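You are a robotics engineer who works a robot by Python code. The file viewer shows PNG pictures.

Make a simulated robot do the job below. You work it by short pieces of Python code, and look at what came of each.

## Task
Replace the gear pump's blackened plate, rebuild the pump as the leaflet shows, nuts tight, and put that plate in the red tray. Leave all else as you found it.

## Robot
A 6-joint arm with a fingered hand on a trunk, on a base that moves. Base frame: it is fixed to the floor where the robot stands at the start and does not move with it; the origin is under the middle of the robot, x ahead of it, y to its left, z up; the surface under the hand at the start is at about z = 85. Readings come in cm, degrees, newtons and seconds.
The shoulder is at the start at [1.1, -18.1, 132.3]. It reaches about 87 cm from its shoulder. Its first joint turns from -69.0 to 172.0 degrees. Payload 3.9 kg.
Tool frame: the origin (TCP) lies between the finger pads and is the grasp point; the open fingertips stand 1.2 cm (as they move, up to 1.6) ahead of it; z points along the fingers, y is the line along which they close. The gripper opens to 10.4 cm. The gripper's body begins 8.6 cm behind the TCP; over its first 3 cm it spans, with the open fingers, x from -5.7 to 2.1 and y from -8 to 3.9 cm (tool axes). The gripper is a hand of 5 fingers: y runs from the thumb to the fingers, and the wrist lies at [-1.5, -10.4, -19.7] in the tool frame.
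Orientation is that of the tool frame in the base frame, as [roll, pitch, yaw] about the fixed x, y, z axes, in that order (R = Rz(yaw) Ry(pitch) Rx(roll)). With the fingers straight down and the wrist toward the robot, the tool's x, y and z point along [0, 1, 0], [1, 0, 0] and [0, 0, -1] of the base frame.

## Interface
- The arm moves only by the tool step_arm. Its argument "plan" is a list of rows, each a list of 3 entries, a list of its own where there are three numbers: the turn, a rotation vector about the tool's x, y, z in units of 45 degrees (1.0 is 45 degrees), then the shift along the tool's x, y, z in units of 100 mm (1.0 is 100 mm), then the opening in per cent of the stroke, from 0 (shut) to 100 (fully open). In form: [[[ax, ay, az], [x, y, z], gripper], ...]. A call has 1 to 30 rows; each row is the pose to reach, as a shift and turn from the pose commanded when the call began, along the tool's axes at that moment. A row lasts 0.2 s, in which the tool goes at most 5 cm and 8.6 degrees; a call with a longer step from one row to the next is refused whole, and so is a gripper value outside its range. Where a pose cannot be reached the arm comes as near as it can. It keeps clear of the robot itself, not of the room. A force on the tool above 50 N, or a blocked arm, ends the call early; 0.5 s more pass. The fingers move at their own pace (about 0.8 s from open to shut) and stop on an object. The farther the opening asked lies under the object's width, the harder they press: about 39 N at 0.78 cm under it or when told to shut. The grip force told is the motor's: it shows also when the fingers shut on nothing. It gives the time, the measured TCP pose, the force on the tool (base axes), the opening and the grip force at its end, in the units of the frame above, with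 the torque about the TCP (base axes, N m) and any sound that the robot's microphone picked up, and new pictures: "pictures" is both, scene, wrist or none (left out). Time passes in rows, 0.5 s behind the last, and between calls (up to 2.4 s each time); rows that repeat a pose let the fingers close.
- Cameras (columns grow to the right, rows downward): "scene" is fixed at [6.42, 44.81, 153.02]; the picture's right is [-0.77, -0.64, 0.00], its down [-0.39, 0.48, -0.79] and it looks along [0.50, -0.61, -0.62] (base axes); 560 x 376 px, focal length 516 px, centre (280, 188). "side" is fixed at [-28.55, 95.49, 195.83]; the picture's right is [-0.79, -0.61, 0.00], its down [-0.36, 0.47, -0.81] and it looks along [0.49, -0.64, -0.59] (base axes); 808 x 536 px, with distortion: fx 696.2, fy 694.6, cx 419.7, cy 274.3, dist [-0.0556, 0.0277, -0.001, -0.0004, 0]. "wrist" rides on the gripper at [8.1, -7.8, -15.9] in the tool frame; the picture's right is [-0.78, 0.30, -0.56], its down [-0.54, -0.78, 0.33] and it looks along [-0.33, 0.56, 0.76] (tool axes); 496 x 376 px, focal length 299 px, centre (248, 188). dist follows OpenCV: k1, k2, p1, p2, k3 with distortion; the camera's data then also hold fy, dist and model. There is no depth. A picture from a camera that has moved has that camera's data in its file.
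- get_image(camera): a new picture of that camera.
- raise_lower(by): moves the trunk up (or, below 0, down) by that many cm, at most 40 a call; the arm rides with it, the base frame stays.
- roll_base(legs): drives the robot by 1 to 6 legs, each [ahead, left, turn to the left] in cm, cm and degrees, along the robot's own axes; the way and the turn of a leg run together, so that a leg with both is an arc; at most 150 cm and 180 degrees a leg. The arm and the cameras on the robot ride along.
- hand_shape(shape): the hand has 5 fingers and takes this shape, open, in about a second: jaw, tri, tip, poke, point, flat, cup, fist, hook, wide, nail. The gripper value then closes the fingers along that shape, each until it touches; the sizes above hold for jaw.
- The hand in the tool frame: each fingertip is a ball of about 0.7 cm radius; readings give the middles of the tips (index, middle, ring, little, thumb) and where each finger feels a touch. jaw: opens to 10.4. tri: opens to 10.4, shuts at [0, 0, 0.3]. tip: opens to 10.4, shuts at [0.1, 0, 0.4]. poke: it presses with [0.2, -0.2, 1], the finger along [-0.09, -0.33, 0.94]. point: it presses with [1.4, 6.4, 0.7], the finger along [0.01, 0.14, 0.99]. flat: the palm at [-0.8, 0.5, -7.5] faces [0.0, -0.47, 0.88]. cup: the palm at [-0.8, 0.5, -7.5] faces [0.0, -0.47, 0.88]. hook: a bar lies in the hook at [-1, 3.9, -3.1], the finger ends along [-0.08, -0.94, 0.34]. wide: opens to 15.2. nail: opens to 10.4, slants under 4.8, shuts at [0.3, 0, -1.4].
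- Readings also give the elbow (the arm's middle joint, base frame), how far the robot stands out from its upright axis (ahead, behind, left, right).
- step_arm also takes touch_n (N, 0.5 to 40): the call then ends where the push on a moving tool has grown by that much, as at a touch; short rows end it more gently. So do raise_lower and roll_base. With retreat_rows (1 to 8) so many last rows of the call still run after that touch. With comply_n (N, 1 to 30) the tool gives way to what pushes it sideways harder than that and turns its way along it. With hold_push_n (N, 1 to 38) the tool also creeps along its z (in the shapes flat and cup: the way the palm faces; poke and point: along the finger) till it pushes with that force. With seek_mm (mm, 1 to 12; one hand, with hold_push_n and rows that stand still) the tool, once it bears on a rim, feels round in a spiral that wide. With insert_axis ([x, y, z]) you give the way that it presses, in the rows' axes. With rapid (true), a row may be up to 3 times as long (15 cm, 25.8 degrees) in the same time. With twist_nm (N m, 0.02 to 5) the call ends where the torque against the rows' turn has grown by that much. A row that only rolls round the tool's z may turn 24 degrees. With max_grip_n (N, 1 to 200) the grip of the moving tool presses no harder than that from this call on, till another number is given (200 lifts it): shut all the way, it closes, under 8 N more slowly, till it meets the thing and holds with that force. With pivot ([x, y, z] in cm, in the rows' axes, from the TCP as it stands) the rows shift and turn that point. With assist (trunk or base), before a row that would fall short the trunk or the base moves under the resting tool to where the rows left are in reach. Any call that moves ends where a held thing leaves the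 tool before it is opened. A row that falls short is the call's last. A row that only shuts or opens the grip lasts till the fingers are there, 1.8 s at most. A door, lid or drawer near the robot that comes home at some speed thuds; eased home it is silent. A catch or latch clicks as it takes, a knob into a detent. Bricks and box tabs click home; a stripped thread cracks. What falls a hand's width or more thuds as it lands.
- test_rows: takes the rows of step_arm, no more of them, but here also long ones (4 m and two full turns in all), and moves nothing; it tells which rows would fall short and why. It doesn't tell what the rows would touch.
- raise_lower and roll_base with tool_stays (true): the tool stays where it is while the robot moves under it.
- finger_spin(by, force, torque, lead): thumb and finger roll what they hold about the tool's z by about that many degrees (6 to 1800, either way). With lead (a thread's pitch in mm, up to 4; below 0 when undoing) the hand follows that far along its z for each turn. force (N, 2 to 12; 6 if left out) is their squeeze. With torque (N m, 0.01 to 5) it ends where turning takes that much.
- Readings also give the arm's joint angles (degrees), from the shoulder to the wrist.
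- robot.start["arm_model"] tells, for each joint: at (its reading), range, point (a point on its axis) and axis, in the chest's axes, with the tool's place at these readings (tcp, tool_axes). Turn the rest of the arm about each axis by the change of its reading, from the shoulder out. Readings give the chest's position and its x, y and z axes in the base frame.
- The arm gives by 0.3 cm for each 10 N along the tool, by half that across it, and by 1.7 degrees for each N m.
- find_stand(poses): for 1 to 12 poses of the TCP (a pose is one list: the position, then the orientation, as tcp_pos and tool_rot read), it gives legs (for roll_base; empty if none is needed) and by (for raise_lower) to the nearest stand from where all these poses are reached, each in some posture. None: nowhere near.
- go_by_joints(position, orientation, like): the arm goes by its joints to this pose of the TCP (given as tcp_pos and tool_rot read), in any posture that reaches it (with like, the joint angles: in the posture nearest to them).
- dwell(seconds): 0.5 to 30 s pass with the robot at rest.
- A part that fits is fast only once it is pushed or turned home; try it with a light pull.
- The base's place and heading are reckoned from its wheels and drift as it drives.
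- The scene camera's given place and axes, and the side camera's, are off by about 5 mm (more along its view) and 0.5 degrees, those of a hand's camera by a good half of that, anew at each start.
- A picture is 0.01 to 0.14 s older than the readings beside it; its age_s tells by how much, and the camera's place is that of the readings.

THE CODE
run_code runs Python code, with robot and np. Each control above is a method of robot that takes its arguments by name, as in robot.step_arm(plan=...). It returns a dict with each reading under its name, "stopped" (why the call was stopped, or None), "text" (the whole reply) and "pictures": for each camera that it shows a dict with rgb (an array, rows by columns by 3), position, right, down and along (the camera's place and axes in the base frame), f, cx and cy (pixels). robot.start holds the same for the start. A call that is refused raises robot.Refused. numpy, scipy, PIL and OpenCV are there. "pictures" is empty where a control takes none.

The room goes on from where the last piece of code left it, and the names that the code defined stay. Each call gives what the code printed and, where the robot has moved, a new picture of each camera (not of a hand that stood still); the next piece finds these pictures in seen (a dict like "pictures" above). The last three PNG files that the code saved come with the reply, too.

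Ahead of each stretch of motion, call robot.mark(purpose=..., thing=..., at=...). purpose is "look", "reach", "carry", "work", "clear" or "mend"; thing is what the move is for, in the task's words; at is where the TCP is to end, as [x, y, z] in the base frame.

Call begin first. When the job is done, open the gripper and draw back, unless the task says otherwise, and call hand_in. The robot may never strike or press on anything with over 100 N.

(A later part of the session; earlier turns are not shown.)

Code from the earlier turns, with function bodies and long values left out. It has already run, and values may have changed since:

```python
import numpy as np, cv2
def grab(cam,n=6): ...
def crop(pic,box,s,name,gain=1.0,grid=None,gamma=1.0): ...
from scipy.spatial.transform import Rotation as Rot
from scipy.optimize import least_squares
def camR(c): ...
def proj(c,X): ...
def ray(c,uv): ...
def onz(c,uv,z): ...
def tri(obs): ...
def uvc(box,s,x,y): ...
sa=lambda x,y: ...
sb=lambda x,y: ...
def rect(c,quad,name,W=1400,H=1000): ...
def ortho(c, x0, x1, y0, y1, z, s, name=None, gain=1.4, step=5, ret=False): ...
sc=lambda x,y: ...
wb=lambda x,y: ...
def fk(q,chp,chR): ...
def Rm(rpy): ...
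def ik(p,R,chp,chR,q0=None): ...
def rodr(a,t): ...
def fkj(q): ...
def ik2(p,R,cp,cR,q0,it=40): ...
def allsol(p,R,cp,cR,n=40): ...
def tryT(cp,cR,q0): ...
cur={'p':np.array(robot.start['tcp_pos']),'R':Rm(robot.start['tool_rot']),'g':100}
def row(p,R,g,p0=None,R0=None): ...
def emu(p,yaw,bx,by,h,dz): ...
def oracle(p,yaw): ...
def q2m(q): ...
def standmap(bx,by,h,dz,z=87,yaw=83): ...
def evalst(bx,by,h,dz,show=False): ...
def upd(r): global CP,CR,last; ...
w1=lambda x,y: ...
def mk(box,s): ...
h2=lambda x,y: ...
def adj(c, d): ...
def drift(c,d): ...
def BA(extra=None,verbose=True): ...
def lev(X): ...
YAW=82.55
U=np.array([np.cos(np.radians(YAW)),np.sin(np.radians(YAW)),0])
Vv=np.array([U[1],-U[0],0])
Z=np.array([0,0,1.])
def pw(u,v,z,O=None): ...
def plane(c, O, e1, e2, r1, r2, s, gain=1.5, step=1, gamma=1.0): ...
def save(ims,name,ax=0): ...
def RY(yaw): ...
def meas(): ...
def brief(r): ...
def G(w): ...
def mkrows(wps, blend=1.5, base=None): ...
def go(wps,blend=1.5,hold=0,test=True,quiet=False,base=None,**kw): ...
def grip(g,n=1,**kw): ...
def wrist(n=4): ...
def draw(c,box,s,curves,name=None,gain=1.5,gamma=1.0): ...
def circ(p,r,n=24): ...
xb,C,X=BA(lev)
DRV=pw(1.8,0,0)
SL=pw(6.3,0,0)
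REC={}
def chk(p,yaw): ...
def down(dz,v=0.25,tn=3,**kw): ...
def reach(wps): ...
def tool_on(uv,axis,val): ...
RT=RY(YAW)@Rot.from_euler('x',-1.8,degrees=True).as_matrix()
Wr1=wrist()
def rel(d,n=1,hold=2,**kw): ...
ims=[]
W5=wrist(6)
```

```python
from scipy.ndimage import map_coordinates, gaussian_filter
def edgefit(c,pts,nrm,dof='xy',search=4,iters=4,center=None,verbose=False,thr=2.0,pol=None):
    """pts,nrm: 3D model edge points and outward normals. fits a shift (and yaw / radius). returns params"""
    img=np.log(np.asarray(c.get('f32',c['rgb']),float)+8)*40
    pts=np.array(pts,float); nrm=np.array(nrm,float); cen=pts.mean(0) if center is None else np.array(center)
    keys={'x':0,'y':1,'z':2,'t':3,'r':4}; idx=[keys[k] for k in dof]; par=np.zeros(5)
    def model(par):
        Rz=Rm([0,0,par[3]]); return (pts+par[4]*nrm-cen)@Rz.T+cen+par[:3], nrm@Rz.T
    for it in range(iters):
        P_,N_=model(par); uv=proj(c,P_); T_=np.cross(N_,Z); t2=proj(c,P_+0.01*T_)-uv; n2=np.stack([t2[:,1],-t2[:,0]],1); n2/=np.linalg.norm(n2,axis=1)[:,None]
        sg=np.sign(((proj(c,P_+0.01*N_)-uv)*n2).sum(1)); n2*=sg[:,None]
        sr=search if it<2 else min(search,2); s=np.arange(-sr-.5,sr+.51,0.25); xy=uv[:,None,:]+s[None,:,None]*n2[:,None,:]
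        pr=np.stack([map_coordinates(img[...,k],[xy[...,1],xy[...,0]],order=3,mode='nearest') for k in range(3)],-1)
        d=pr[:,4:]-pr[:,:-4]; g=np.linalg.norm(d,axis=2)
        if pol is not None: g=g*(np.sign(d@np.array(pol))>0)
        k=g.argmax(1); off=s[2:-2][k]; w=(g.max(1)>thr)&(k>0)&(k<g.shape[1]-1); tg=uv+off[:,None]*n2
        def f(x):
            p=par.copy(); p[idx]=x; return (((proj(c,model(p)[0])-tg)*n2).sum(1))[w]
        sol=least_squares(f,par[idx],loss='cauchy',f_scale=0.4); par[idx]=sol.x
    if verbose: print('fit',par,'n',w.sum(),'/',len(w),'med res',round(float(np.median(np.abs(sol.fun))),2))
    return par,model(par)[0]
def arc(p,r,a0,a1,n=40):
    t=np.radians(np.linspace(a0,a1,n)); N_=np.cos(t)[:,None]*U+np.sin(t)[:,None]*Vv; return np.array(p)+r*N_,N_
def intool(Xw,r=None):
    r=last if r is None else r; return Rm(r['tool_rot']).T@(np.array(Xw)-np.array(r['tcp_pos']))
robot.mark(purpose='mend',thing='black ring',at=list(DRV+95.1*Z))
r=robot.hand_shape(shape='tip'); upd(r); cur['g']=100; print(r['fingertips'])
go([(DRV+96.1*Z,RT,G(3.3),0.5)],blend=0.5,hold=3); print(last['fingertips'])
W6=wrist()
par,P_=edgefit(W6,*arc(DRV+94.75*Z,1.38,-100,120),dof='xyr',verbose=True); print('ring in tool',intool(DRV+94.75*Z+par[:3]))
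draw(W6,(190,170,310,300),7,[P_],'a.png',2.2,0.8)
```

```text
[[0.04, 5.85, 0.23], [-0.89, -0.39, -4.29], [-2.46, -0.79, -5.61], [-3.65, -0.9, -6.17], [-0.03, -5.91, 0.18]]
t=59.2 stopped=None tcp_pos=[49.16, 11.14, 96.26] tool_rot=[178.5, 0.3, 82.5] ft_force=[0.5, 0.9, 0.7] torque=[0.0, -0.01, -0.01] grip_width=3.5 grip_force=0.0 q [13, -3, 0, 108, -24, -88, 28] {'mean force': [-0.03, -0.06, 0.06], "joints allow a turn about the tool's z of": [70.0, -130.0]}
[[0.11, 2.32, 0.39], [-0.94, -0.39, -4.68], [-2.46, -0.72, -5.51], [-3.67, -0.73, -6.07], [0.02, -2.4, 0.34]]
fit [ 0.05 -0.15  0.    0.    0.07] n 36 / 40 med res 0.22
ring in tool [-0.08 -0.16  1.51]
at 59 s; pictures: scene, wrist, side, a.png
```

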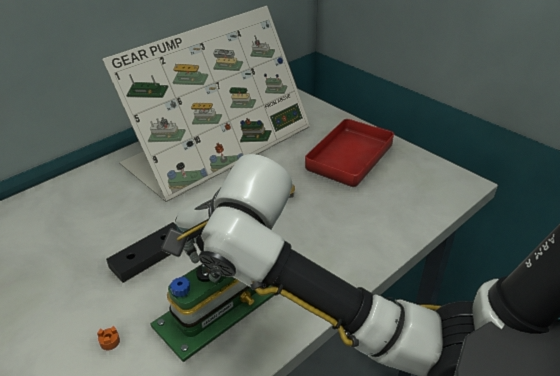

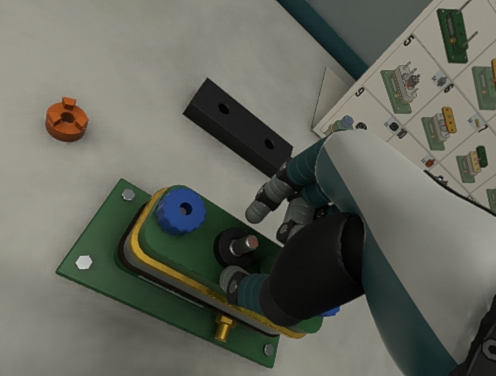

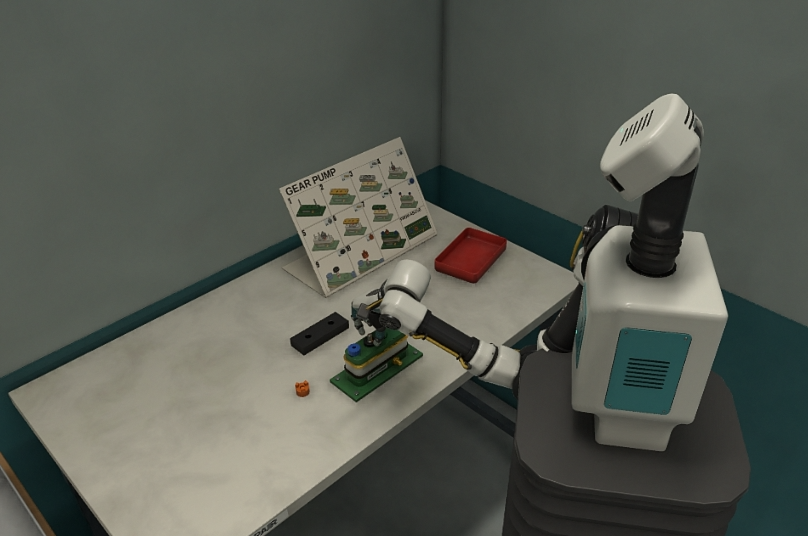

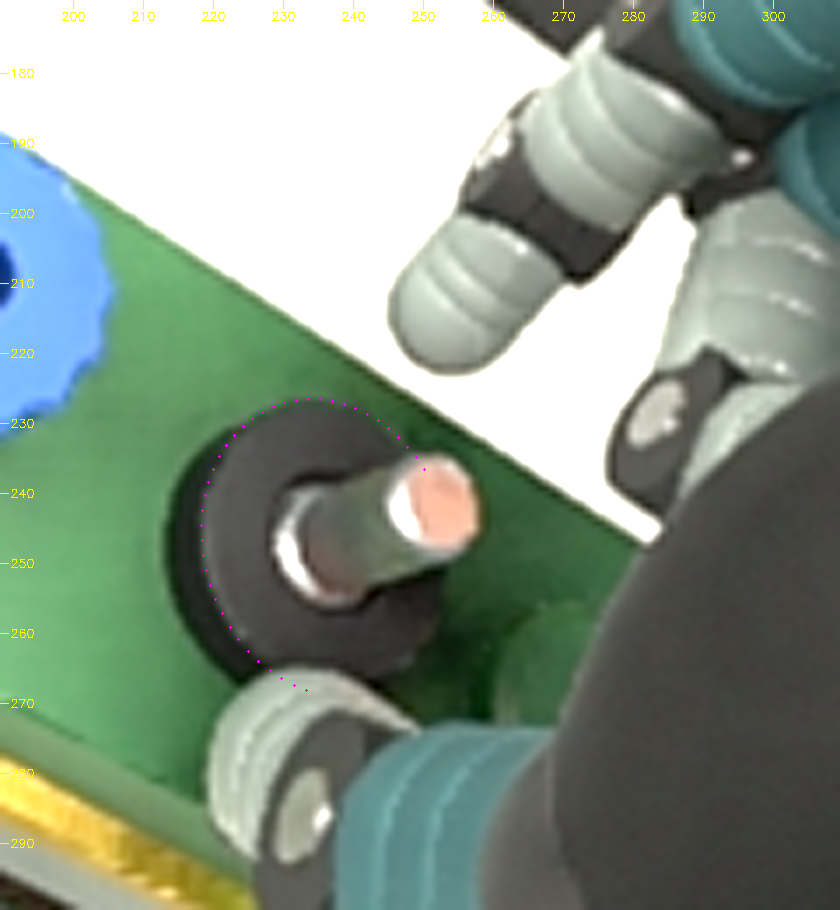

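```python
p,R=meas(); d=-0.10*U-0.09*Vv
rows=[row(p+d*min(1,(i+1)/3)-Z*0.15*(i+1),R,cur['g'],p,R) for i in range(11)]
r=robot.step_arm(plan=rows,touch_n=3); upd(r); brief(r)
W6=wrist(); par,P_=edgefit(W6,*arc(DRV+94.75*Z,1.4,-70,150),dof='xy',verbose=True); print('ring in tool',intool(DRV+94.75*Z+par[:3]))
r=grip(0,n=4,max_grip_n=20,hold_push_n=4)
Wr1=wrist(); REC['ring_pump']=dict(p=np.array(last['tcp_pos']),rot=last['tool_rot'])
save([draw(W6,(200,180,300,290),6,[P_],None,2.2,0.8),crop(Wr1,(200,180,300,290),6,None,2.2,10,0.8)],'a.png',1)
```

```text
t=61.7 stopped=stopped in row 10: the force on the tool changed by as much as was asked; the commanded pose now lies on the row's line, as far along as the tool got tcp_pos=[48.96, 11.14, 94.98] tool_rot=[178.3, -0.2, 82.3] ft_force=[-1.2, 0.5, 1.5] torque=[0.02, 0.12, -0.07] grip_width=3.06 grip_force=12.8 q [12, -3, 0, 107, -24, -86, 29] {'touch': [[0.04, 1.52, 0.34], None, None, None, [-0.54, -2.27, 1.1]], "joints allow a turn about the tool's z of": [70.0, -130.0], 'stopped in row 10': "the force on the tool changed by as much as was asked; the commanded pose now lies on the row's line, as far along as the tool got"}
fit [-0.22  0.15  0.    0.    0.  ] n 32 / 40 med res 0.17
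ring in tool [ 0.2  -0.23  0.22]
t=62.5 stopped=stopped in row 1: the held thing left the tool; the commanded pose is now the measured one tcp_pos=[48.99, 11.16, 95.01] tool_rot=[178.4, 0.0, 82.3] ft_force=[-0.2, 0.6, 0.0] torque=[0.03, 0.05, -0.04] grip_width=2.56 grip_force=19.3 q [12, -3, 0, 107, -24, -86, 30] {'touch': [[0.26, 1.44, 0.42], None, None, None, [-0.42, -2.34, 1.1]], "joints allow a turn about the tool's z of": [70.0, -130.0], 'stopped in row 1': 'the held thing left the tool; the commanded pose is now the measured one'}
  tips [[0.26, 1.71, 0.29], [-0.92, -0.33, -5.86], [-2.55, -0.61, -6.39], [-3.62, -0.52, -6.99], [0.0, -2.05, 0.33]]
at 62 s; pictures: scene, wrist, side, a.png
```

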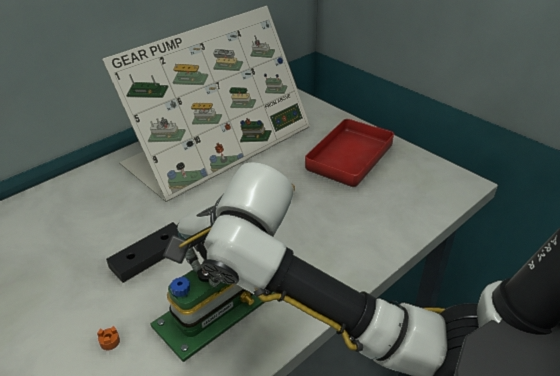

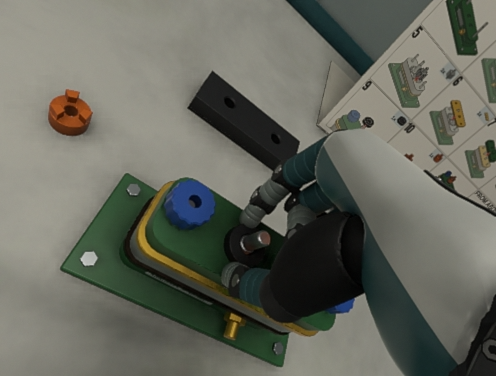

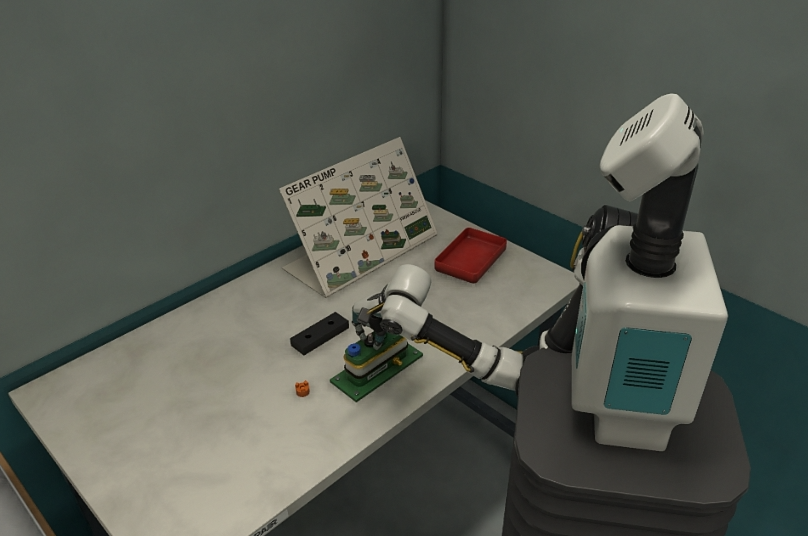

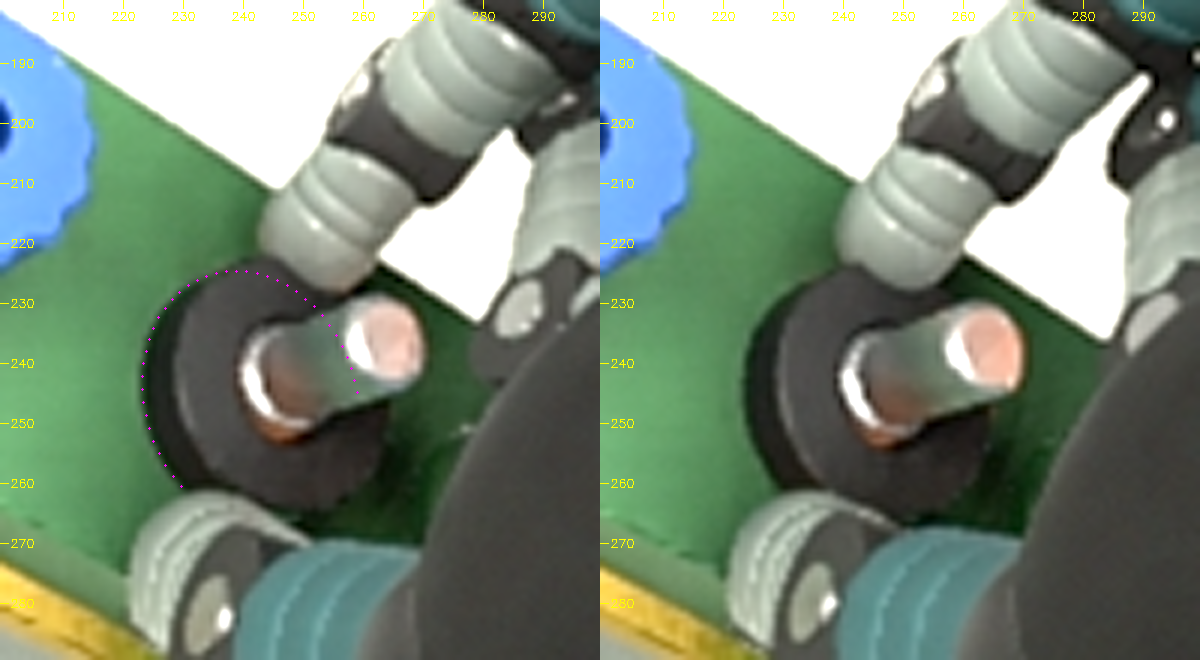

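```python
robot.mark(purpose='mend',thing='black ring',at=list(DRV+93.4*Z))
p,R=meas(); RN=RY(YAW)@Rot.from_euler('x',-3.0,degrees=True).as_matrix()
go([(p+0.1*Z,None,G(4.0),1.0),(p+0.9*Z,RN,None,1.0)],blend=0.5)
r=robot.hand_shape(shape='nail'); upd(r); cur['g']=100
tipmid=np.array([0.24,-0.05,-1.45])
tg=DRV+94.8*Z-RN@tipmid; print(tg)
p,R=meas()
go([(np.r_[tg[:2],p[2]],RN,G(3.4),1.0)],blend=0.5,hold=3)
go([(tg+0.9*Z,RN,None,0.8)],blend=0.5); print(last['fingertips'])
W6=wrist()
def ringfit(W,cen,r=1.4,zt=94.75,h=0.6,a=((70,150),(-60,20))):
    A,NA=arc(cen+zt*Z,r,*a[0],20); B,NB=arc(cen+(zt-h)*Z,r,*a[1],20)
    return edgefit(W,np.r_[A,B],np.r_[NA,NB],dof='xy',verbose=True)
par,P_=ringfit(W6,DRV,a=((50,110),(-70,15))); print('ring in tool',intool(DRV+94.75*Z+par[:3]),par)
draw(W6,(200,170,320,300),7,[P_],'a.png',2.2,0.8)
```

```text
t=63.6 stopped=None tcp_pos=[48.97, 11.3, 95.99] tool_rot=[177.1, -0.2, 82.4] ft_force=[-0.1, 0.7, 0.2] torque=[0.01, 0.0, 0.01] grip_width=3.84 grip_force=0.1 q [12, -4, 0, 109, -25, -86, 29] {"joints allow a turn about the tool's z of": [70.0, -130.0]}
[49.08 10.97 93.35]
t=66.3 stopped=None tcp_pos=[48.87, 10.99, 95.98] tool_rot=[176.9, 0.2, 82.9] ft_force=[0.0, 1.1, 0.7] torque=[0.0, -0.01, -0.02] grip_width=3.39 grip_force=0.1 q [12, -3, 0, 109, -25, -86, 28] {'mean force': [0.18, 0.13, -0.05], "joints allow a turn about the tool's z of": [70.0, -130.0]}
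t=67.3 stopped=None tcp_pos=[49.0, 10.9, 94.25] tool_rot=[177.1, 0.0, 82.4] ft_force=[0.0, -0.5, 0.2] torque=[0.0, 0.01, -0.02] grip_width=3.39 grip_force=0.1 q [10, -3, 0, 107, -25, -83, 30] {"joints allow a turn about the tool's z of": [80.0, -130.0]}
[[0.15, 2.52, -1.36], [-0.88, -0.31, -4.63], [-2.47, -0.64, -5.51], [-3.55, -0.86, -6.08], [0.02, -2.47, -1.36]]
fit [0.07 0.01 0.   0.   0.  ] n 40 / 40 med res 0.26
ring in tool [ 0.34  0.03 -0.5 ] [0.07 0.01 0.   0.   0.  ]
at 67 s; pictures: scene, wrist, side, a.png
```

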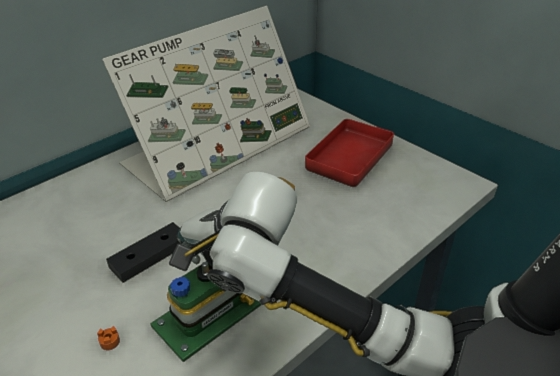

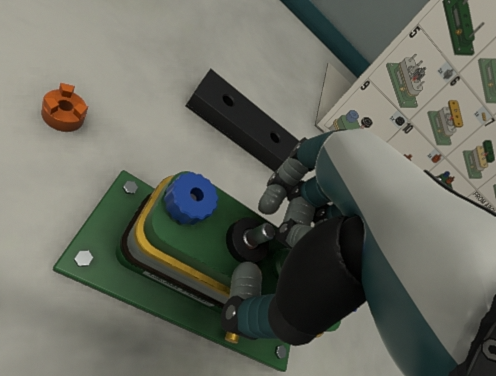

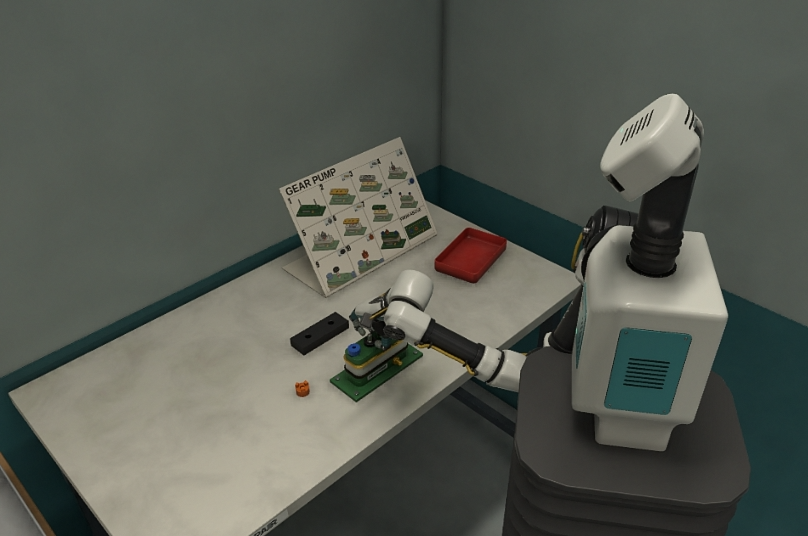

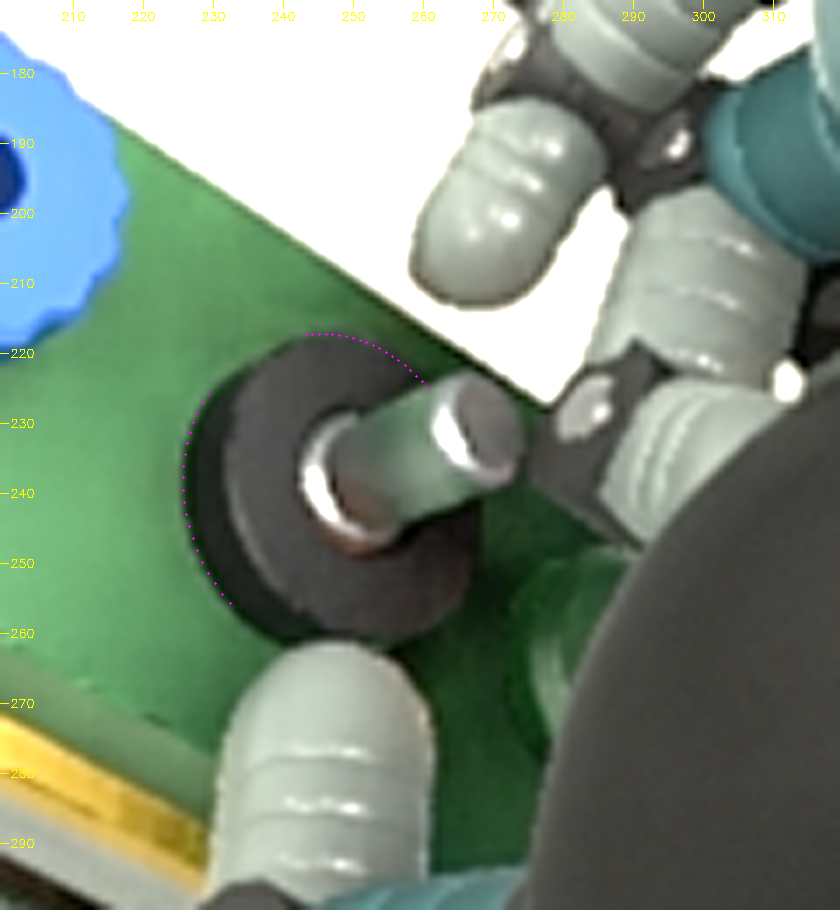

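```python
p,R=meas(); d=0.07*U
rows=[row(p+d*min(1,(i+1)/3)-Z*0.15*(i+1),R,cur['g'],p,R) for i in range(10)]
r=robot.step_arm(plan=rows,touch_n=4); upd(r); brief(r)
r=grip(0,n=6,max_grip_n=20,hold_push_n=5)
Wr1=wrist(); REC['ring_pump']=dict(p=np.array(last['tcp_pos']),rot=last['tool_rot'])
crop(Wr1,(210,170,330,290),7,'a.png',2.2,10,0.8)
```

```text
t=69.7 stopped=stopped in row 10: the force on the tool changed by as much as was asked; the commanded pose now lies on the row's line, as far along as the tool got tcp_pos=[49.16, 10.9, 93.35] tool_rot=[177.1, -0.1, 82.5] ft_force=[0.4, 0.0, 3.2] torque=[0.02, 0.06, 0.02] grip_width=3.48 grip_force=0.1 q [10, -3, 0, 106, -25, -81, 31] {'touch': [None, None, None, None, [-0.01, -2.6, -0.87]], "joints allow a turn about the tool's z of": [80.0, -130.0], 'stopped in row 10': "the force on the tool changed by as much as was asked; the commanded pose now lies on the row's line, as far along as the tool got"}
t=72.0 stopped=None tcp_pos=[49.14, 10.85, 93.36] tool_rot=[177.1, -0.1, 82.5] ft_force=[-0.4, 0.5, 4.9] torque=[-0.03, 0.08, 0.02] grip_width=2.25 grip_force=19.5 q [10, -3, 0, 106, -24, -81, 31] {'mean force': [-0.92, -0.52, 5.22], 'touch': [[0.22, 1.4, -1.06], None, None, None, [0.14, -1.51, -1.02]], "joints allow a turn about the tool's z of": [80.0, -130.0]}
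  tips [[0.21, 1.83, -1.35], [-0.9, -0.26, -5.92], [-2.54, -0.37, -6.5], [-3.72, -0.48, -7.03], [0.24, -2.01, -1.52]]
at 72 s; pictures: scene, wrist, side, a.png
```

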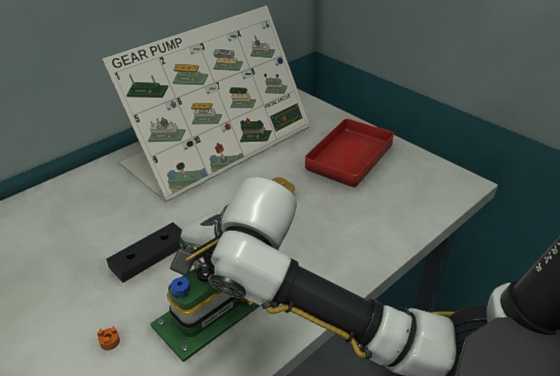

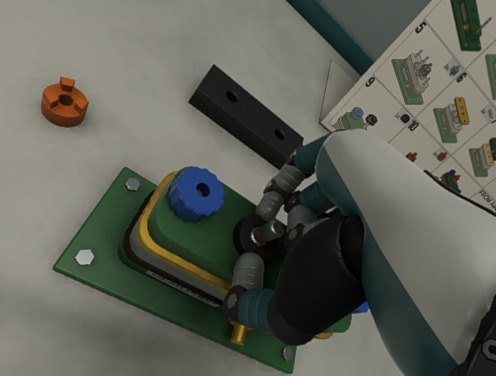

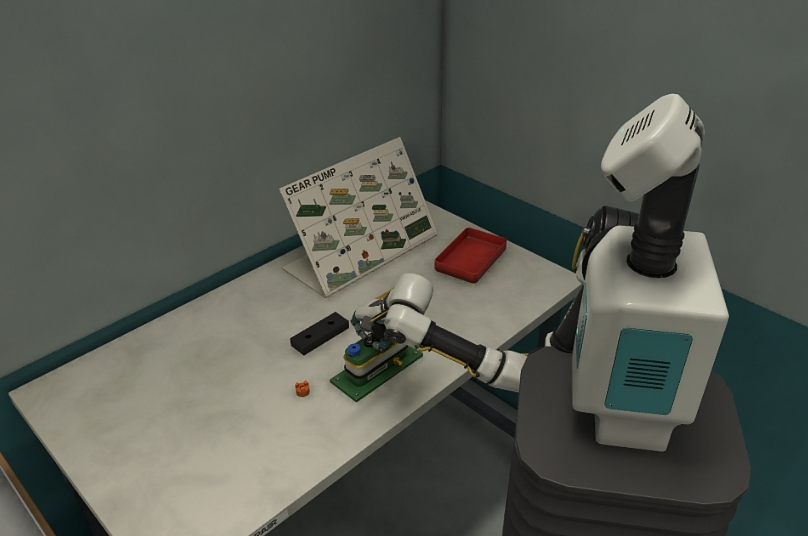

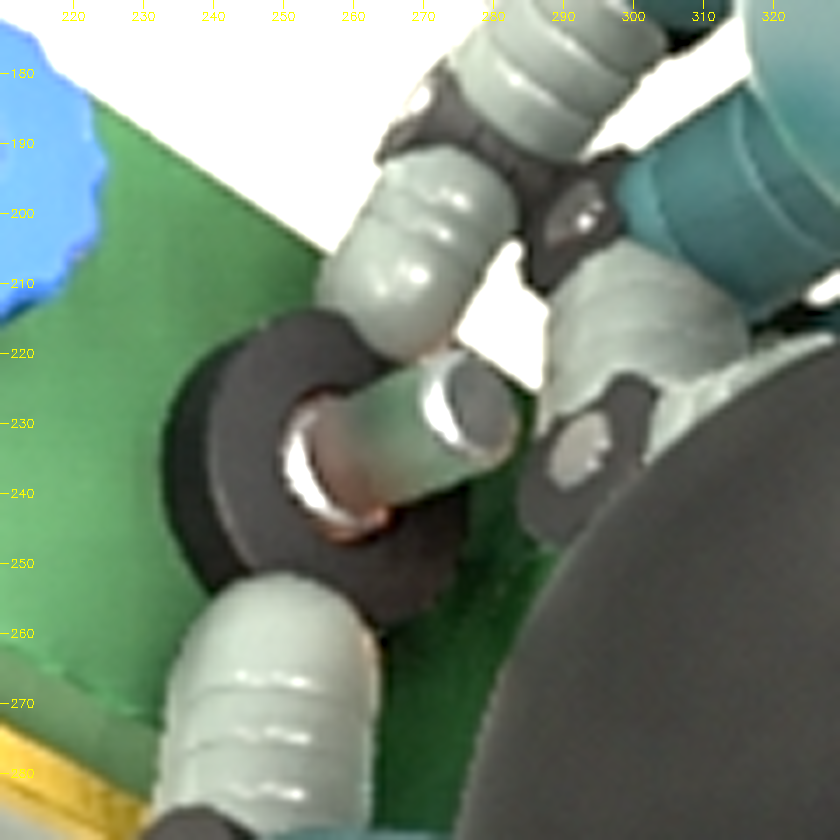

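```python
robot.mark(purpose='work',thing='black ring',at=list(DRV+94.7*Z))
r=rel([0,0,1.3],n=3,hold=1)
Wr2=wrist(); crop(Wr2,(210,170,330,290),7,'a.png',2.2,10,0.8)
```

```text
t=73.3 stopped=None tcp_pos=[49.2, 11.12, 94.45] tool_rot=[176.9, -0.3, 82.4] ft_force=[1.9, 12.7, 5.8] torque=[0.39, -0.21, 0.03] grip_width=0.5 grip_force=20.2 q [11, -3, 0, 107, -25, -83, 30] {"joints allow a turn about the tool's z of": [80.0, -130.0]}
  tips [[0.47, 0.62, -1.54], [-0.9, -0.26, -5.92], [0.16, -0.98, -1.7]]
at 73 s; pictures: scene, wrist, side, a.png
```

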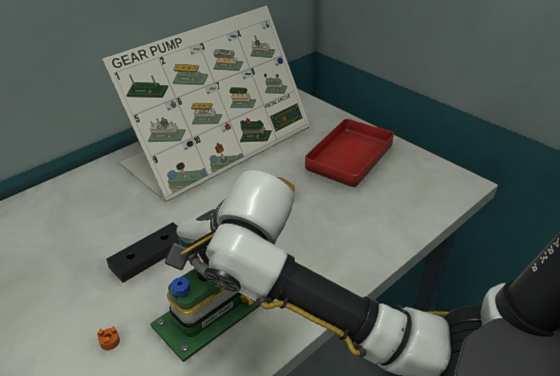

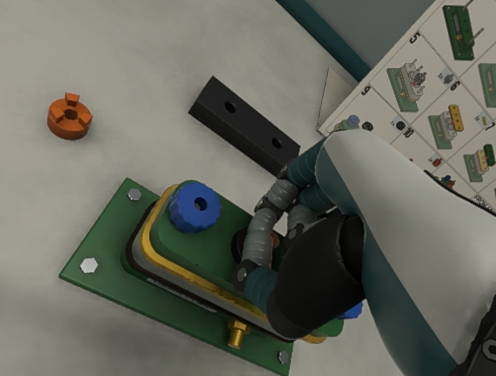

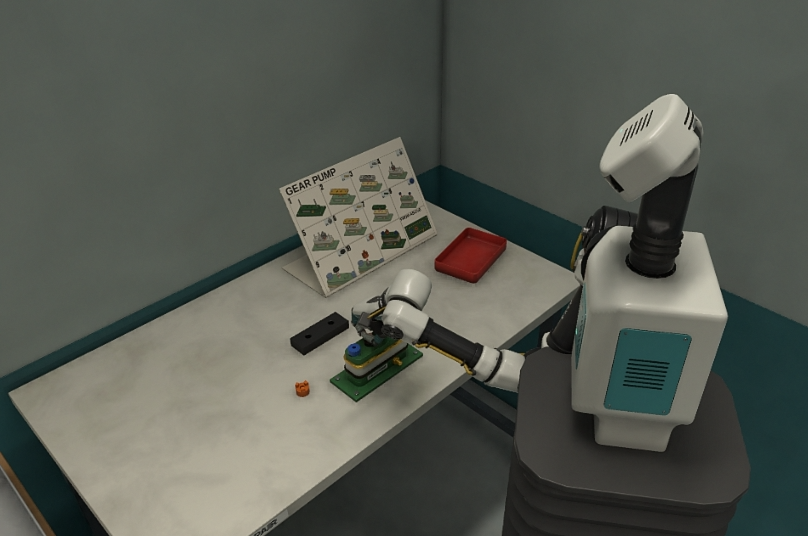

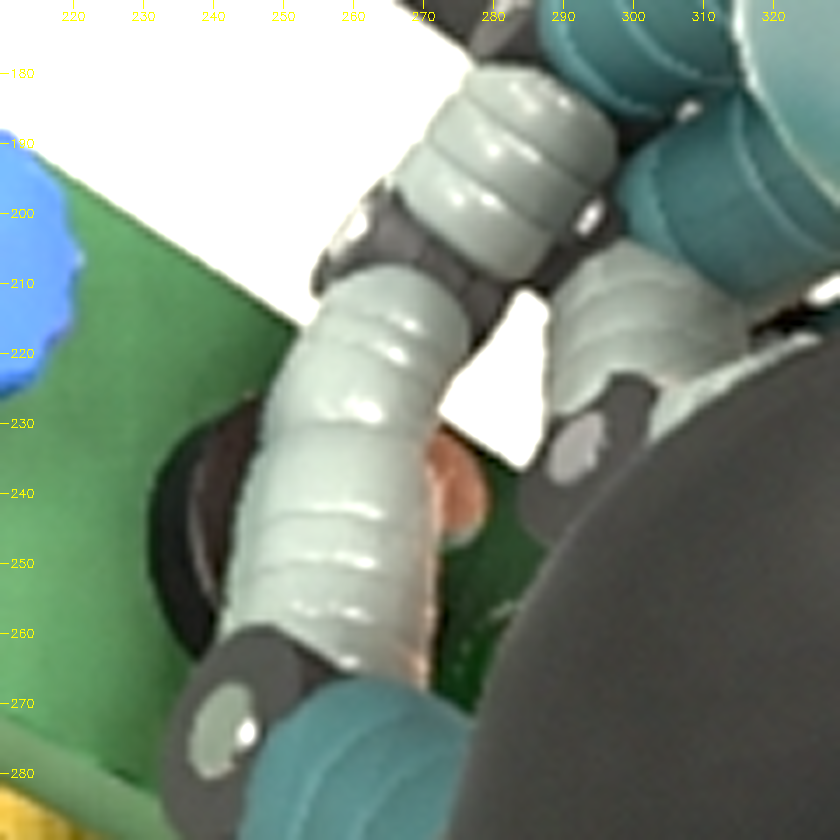

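```python
robot.mark(purpose='clear',thing='black ring',at=list(DRV+94.5*Z))
grip(G(3.6))
W7=wrist(6)
par,P_=ringfit(W7,DRV,a=((50,110),(-70,15))); print('ring in tool',intool(DRV+94.75*Z+par[:3]),par)
save([crop(W6,(210,200,290,280),8,None,2.2,10,0.8),crop(W7,(210,200,290,280),8,None,2.2,10,0.8)],'a.png',1)
```

```text
t=75.0 stopped=None tcp_pos=[49.3, 11.14, 94.56] tool_rot=[176.9, -0.3, 82.4] ft_force=[0.2, -0.5, -0.3] torque=[-0.05, 0.02, 0.0] grip_width=3.63 grip_force=0.0 q [11, -3, 0, 107, -25, -83, 30] {'mean force': [-0.34, 1.96, 0.34], "joints allow a turn about the tool's z of": [80.0, -130.0]}
  tips [[0.27, 2.53, -1.42], [-0.89, -0.46, -4.72], [-2.54, -0.67, -5.51], [-3.59, -0.81, -6.16], [0.24, -2.64, -1.59]]
fit [ 0.05 -0.11  0.    0.    0.  ] n 40 / 40 med res 0.25
ring in tool [-0.06 -0.25 -0.2 ] [ 0.05 -0.11  0.    0.    0.  ]
at 75 s; pictures: scene, wrist, side, a.png
```

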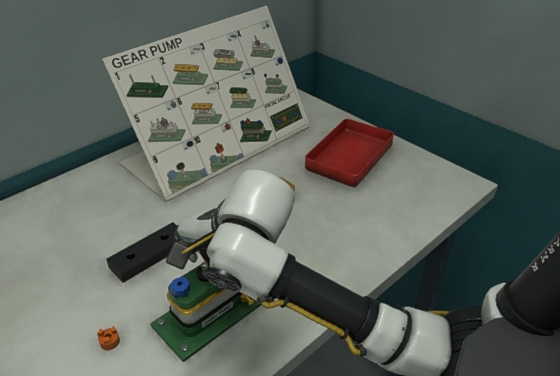

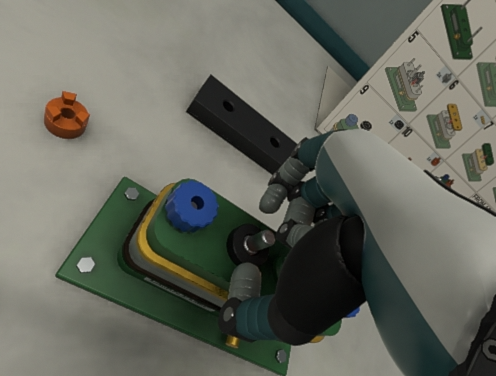

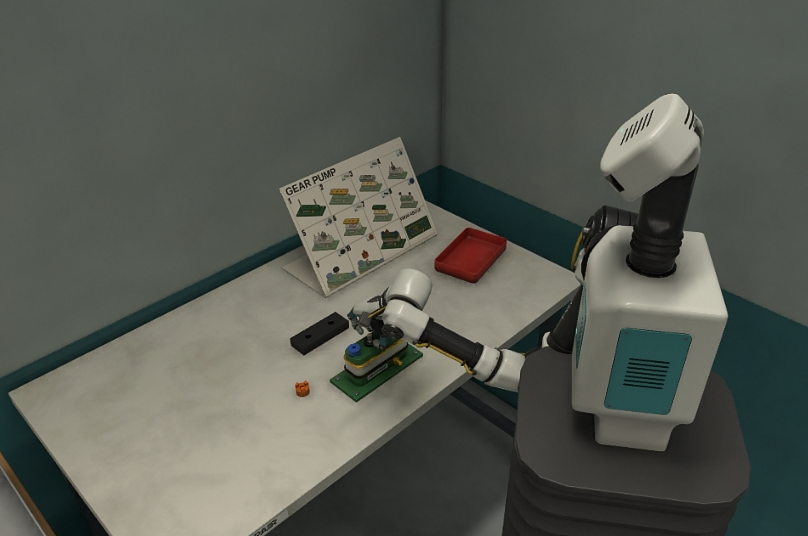

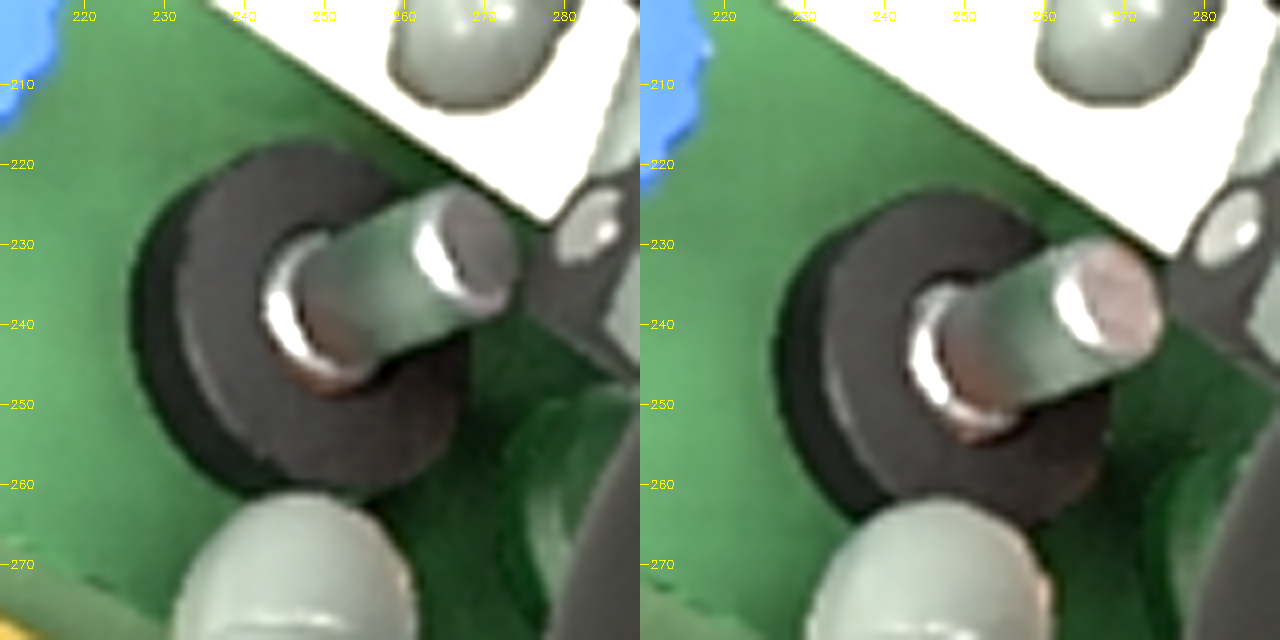

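```python
robot.mark(purpose='mend',thing='black ring',at=list(DRV+93.4*Z))
p,R=meas(); d=-0.25*U-0.18*Vv; cur['g']=G(3.4)
rows=[row(p+d*min(1,(i+1)/3)-Z*0.15*(i+1),R,cur['g'],p,R) for i in range(11)]
r=robot.step_arm(plan=rows,touch_n=4); upd(r); brief(r)
W7=wrist(); par,P_=ringfit(W7,DRV,a=((50,110),(-70,15))); print('ring in tool',intool(DRV+94.75*Z+par[:3]),par)
draw(W7,(210,170,330,290),7,[P_],'a.png',2.2,0.8)
```

```text
t=77.6 stopped=stopped in row 11: the force on the tool changed by as much as was asked; the commanded pose now lies on the row's line, as far along as the tool got tcp_pos=[48.94, 10.55, 93.31] tool_rot=[176.9, -0.3, 82.4] ft_force=[0.0, -0.9, 2.4] torque=[-0.03, 0.09, 0.0] grip_width=3.33 grip_force=0.1 q [9, -2, 0, 106, -24, -81, 31] {'touch': [None, None, None, None, [-0.07, -2.26, -0.65]], "joints allow a turn about the tool's z of": [80.0, -130.0], 'stopped in row 11': "the force on the tool changed by as much as was asked; the commanded pose now lies on the row's line, as far along as the tool got"}
fit [ 0.23 -0.1   0.    0.    0.  ] n 39 / 40 med res 0.42
ring in tool [ 0.61  0.27 -1.42] [ 0.23 -0.1   0.    0.    0.  ]
at 78 s; pictures: scene, wrist, side, a.png
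```

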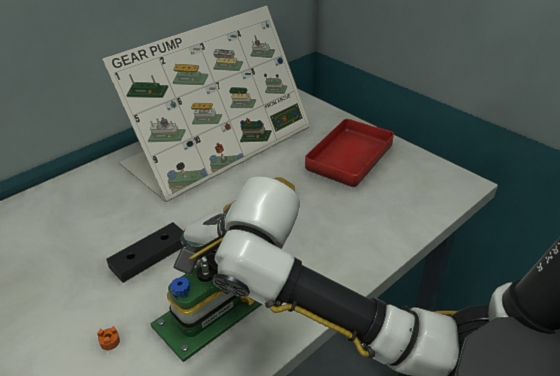

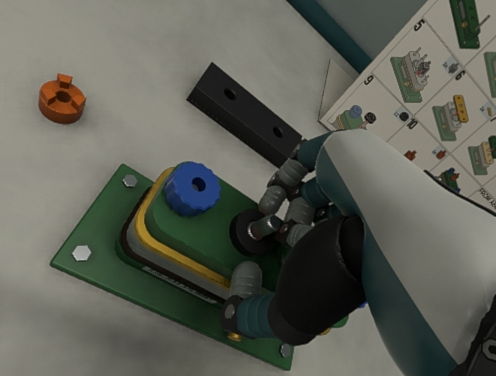

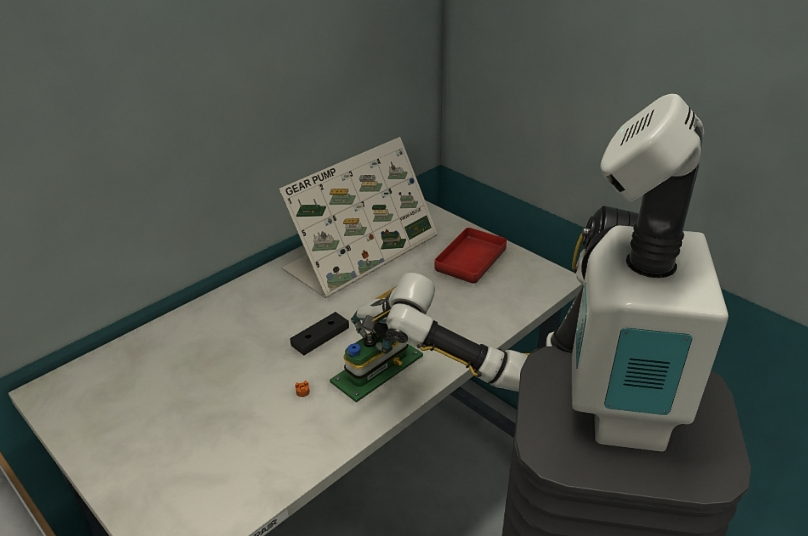

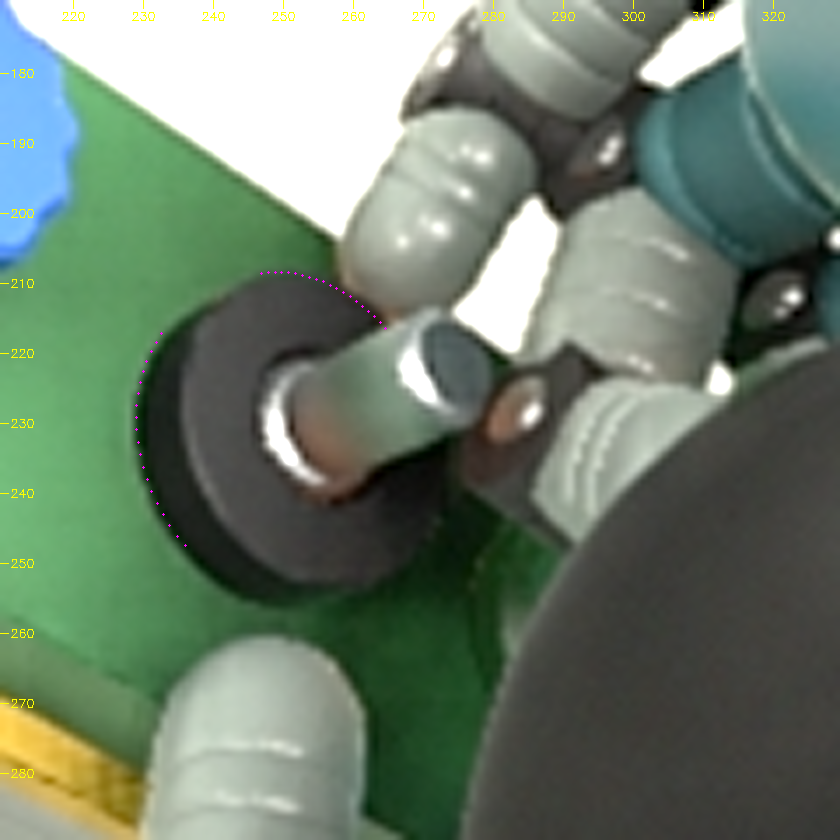

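```python
p,R=meas(); d=0.36*U+0.25*Vv
rows=[row(p+d*0.5+0.45*Z,R,cur['g'],p,R),row(p+d+0.6*Z,R,cur['g'],p,R)]+[row(p+d+(0.6-0.15*(i+1))*Z,R,cur['g'],p,R) for i in range(8)]
r=robot.step_arm(plan=rows,touch_n=6); upd(r); brief(r)
W7=wrist(); par,P_=ringfit(W7,DRV,a=((50,110),(-70,15))); rt=intool(DRV+94.75*Z+par[:3]); print('ring in tool',rt,par)
ims=[]
if abs(rt[0]-0.22)<0.13 and abs(rt[1])<0.25:
    r=grip(0,n=5,max_grip_n=22,hold_push_n=5)
    ims.append(crop(wrist(2),(220,190,300,280),5,None,2.2,10,0.8))
    for i in range(5):
        r=rel([0,0,0.3 if i==0 else 0.15],n=1,hold=1); ims.append(crop(wrist(2),(220,190,300,280),5,None,2.2,10,0.8))
        if r['stopped'] or r['grip_width']<1.7: break
    while len(ims)<6: ims.append(ims[0]*0)
    save([np.hstack(ims[:3]),np.hstack(ims[3:])],'a.png')
else: draw(W7,(210,170,330,290),7,[P_],'a.png',2.2,0.8)
```

```text
t=80.2 stopped=stopped in row 10: the force on the tool changed by as much as was asked; the commanded pose now lies on the row's line, as far along as the tool got tcp_pos=[49.29, 10.97, 93.34] tool_rot=[176.9, -0.2, 82.4] ft_force=[-0.4, 0.3, 3.4] torque=[0.0, 0.06, -0.03] grip_width=3.3 grip_force=0.0 q [10, -3, 0, 106, -24, -81, 31] {'touch': [None, [-0.37, 0.17, -3.08], None, None, [-0.09, -2.5, -0.71]], "joints allow a turn about the tool's z of": [80.0, -130.0], 'stopped in row 10': "the force on the tool changed by as much as was asked; the commanded pose now lies on the row's line, as far along as the tool got"}
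fit [ 0.11 -0.08  0.    0.    0.  ] n 37 / 40 med res 0.23
ring in tool [ 0.15 -0.14 -1.42] [ 0.11 -0.08  0.    0.    0.  ]
t=82.2 stopped=None tcp_pos=[49.2, 10.97, 93.33] tool_rot=[176.8, -0.2, 82.4] ft_force=[0.3, -0.8, 3.8] torque=[0.03, 0.06, 0.04] grip_width=2.25 grip_force=22.2 q [10, -3, 0, 106, -24, -81, 31] {'mean force': [-0.36, -1.6, 5.38], 'touch': [[0.05, 1.46, -1.04], None, None, None, [-0.06, -1.46, -0.89]], "joints allow a turn about the tool's z of": [80.0, -130.0]}
  tips [[0.22, 1.78, -1.29], [-0.82, -0.29, -5.93], [-2.51, -0.53, -6.55], [-3.58, -0.61, -7.03], [0.18, -1.99, -1.5]]
t=83.1 stopped=None tcp_pos=[49.02, 11.04, 93.77] tool_rot=[177.0, -0.3, 82.4] ft_force=[-1.5, 1.7, 3.9] torque=[-0.12, 0.03, -0.03] grip_width=1.54 grip_force=22.1 q [10, -3, 0, 106, -25, -81, 31] {'touch': [[1.38, 0.56, -1.29], None, None, None, [0.04, -1.1, -0.98]], "joints allow a turn about the tool's z of": [80.0, -130.0]}
  tips [[1.32, 1.06, -1.56], [-0.77, -0.2, -5.84], [0.07, -1.57, -1.71]]
at 83 s; pictures: scene, wrist, side, a.png
```

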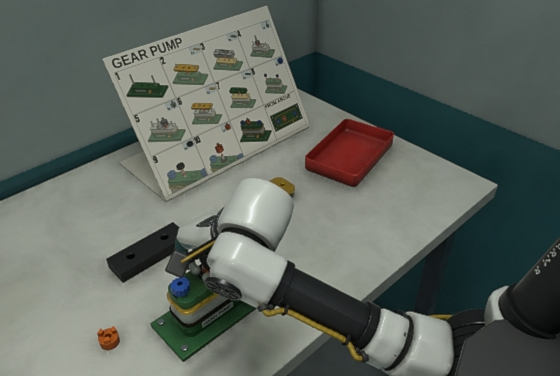

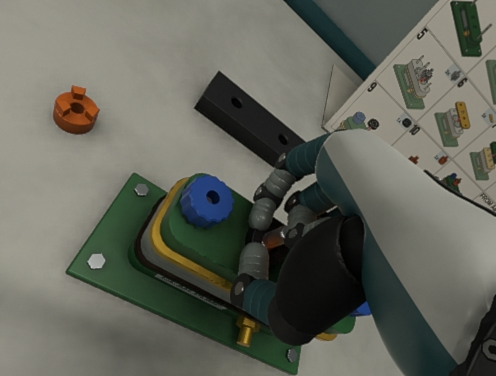

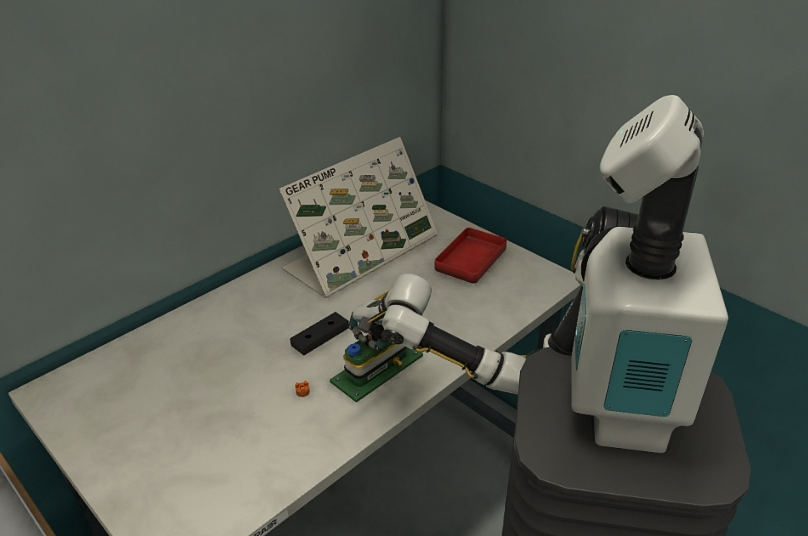

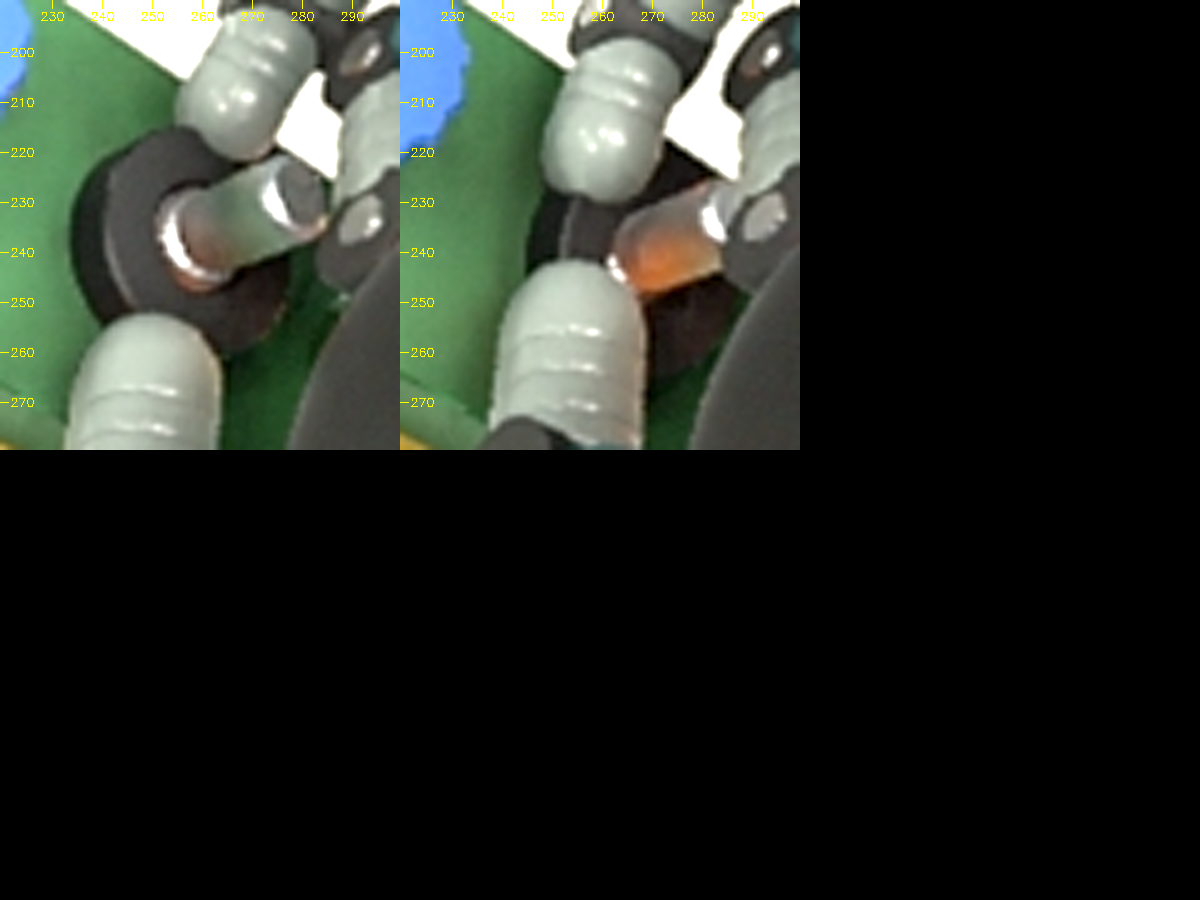

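```python
robot.mark(purpose='clear',thing='black ring',at=list(DRV+97.5*Z))
grip(G(4.0))
robot.mark(purpose='reach',thing='left blue nut',at=list(SL+95.4*Z))
p,R=meas()
go([(p+2.2*Z,None,None,1.5),(DRV+98.6*Z,YAW,None,1.5),(SL+98.6*Z,90,None,2)],blend=1.2)
r=robot.hand_shape(shape='tip'); upd(r); cur['g']=100
go([(SL+97.4*Z,90,G(4.6),0.5)],blend=0.5,hold=2); print(last['fingertips'])
W8=wrist()
def nutfit(W,cen,zt=95.85):
    A,NA=arc(cen+zt*Z,0.43,0,360,36)
    return edgefit(W,A,NA,dof='xy',verbose=True,search=3)
par,P_=nutfit(W8,SL); print('nut in tool',intool(SL+95.85*Z+par[:3]),par)
draw(W8,(170,180,340,320),6,[P_,circ(SL+95.85*Z+par[:3],1.42),circ(DRV+94.75*Z+par[:3],1.4)],'a.png',1.8,0.8)
```

```text
t=85.3 stopped=None tcp_pos=[49.06, 11.25, 93.79] tool_rot=[176.8, -0.2, 82.4] ft_force=[-0.8, -0.9, 0.8] torque=[0.09, 0.0, 0.06] grip_width=4.16 grip_force=0.1 q [10, -4, 0, 106, -25, -81, 31] {'mean force': [-0.26, 2.81, 2.51], 'touch': [None, [-0.48, 0.37, -2.76], None, None, None], "joints allow a turn about the tool's z of": [80.0, -130.0]}
  tips [[0.09, 2.68, -1.4], [-0.9, -0.34, -4.68], [-2.47, -0.68, -5.67], [-3.61, -0.79, -6.25], [0.09, -2.82, -1.5]]
t=88.4 stopped=None tcp_pos=[49.8, 15.48, 98.23] tool_rot=[-179.8, 0.1, 89.7] ft_force=[1.0, 0.2, 0.0] torque=[0.02, -0.03, -0.01] grip_width=4.08 grip_force=0.1 q [19, -7, 0, 105, -24, -90, 21] {"joints allow a turn about the tool's z of": [10.0, -110.0]}
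t=91.0 stopped=None tcp_pos=[49.48, 15.64, 97.58] tool_rot=[180.0, -0.1, 90.2] ft_force=[-0.1, 0.7, 0.7] torque=[-0.01, -0.01, 0.0] grip_width=4.58 grip_force=0.0 q [18, -8, 0, 105, -23, -88, 21] {'mean force': [-0.2, 0.13, -0.12], "joints allow a turn about the tool's z of": [0.0, -110.0]}
[[-0.05, 2.88, 0.42], [-0.78, -0.4, -4.82], [-2.51, -0.74, -5.52], [-3.56, -0.81, -6.07], [0.06, -3.24, 0.25]]
fit [ 0.13 -0.07  0.    0.    0.  ] n 36 / 36 med res 0.4
nut in tool [-0.03  0.21  1.73] [ 0.13 -0.07  0.    0.    0.  ]
at 91 s; pictures: scene, wrist, side, a.png
```

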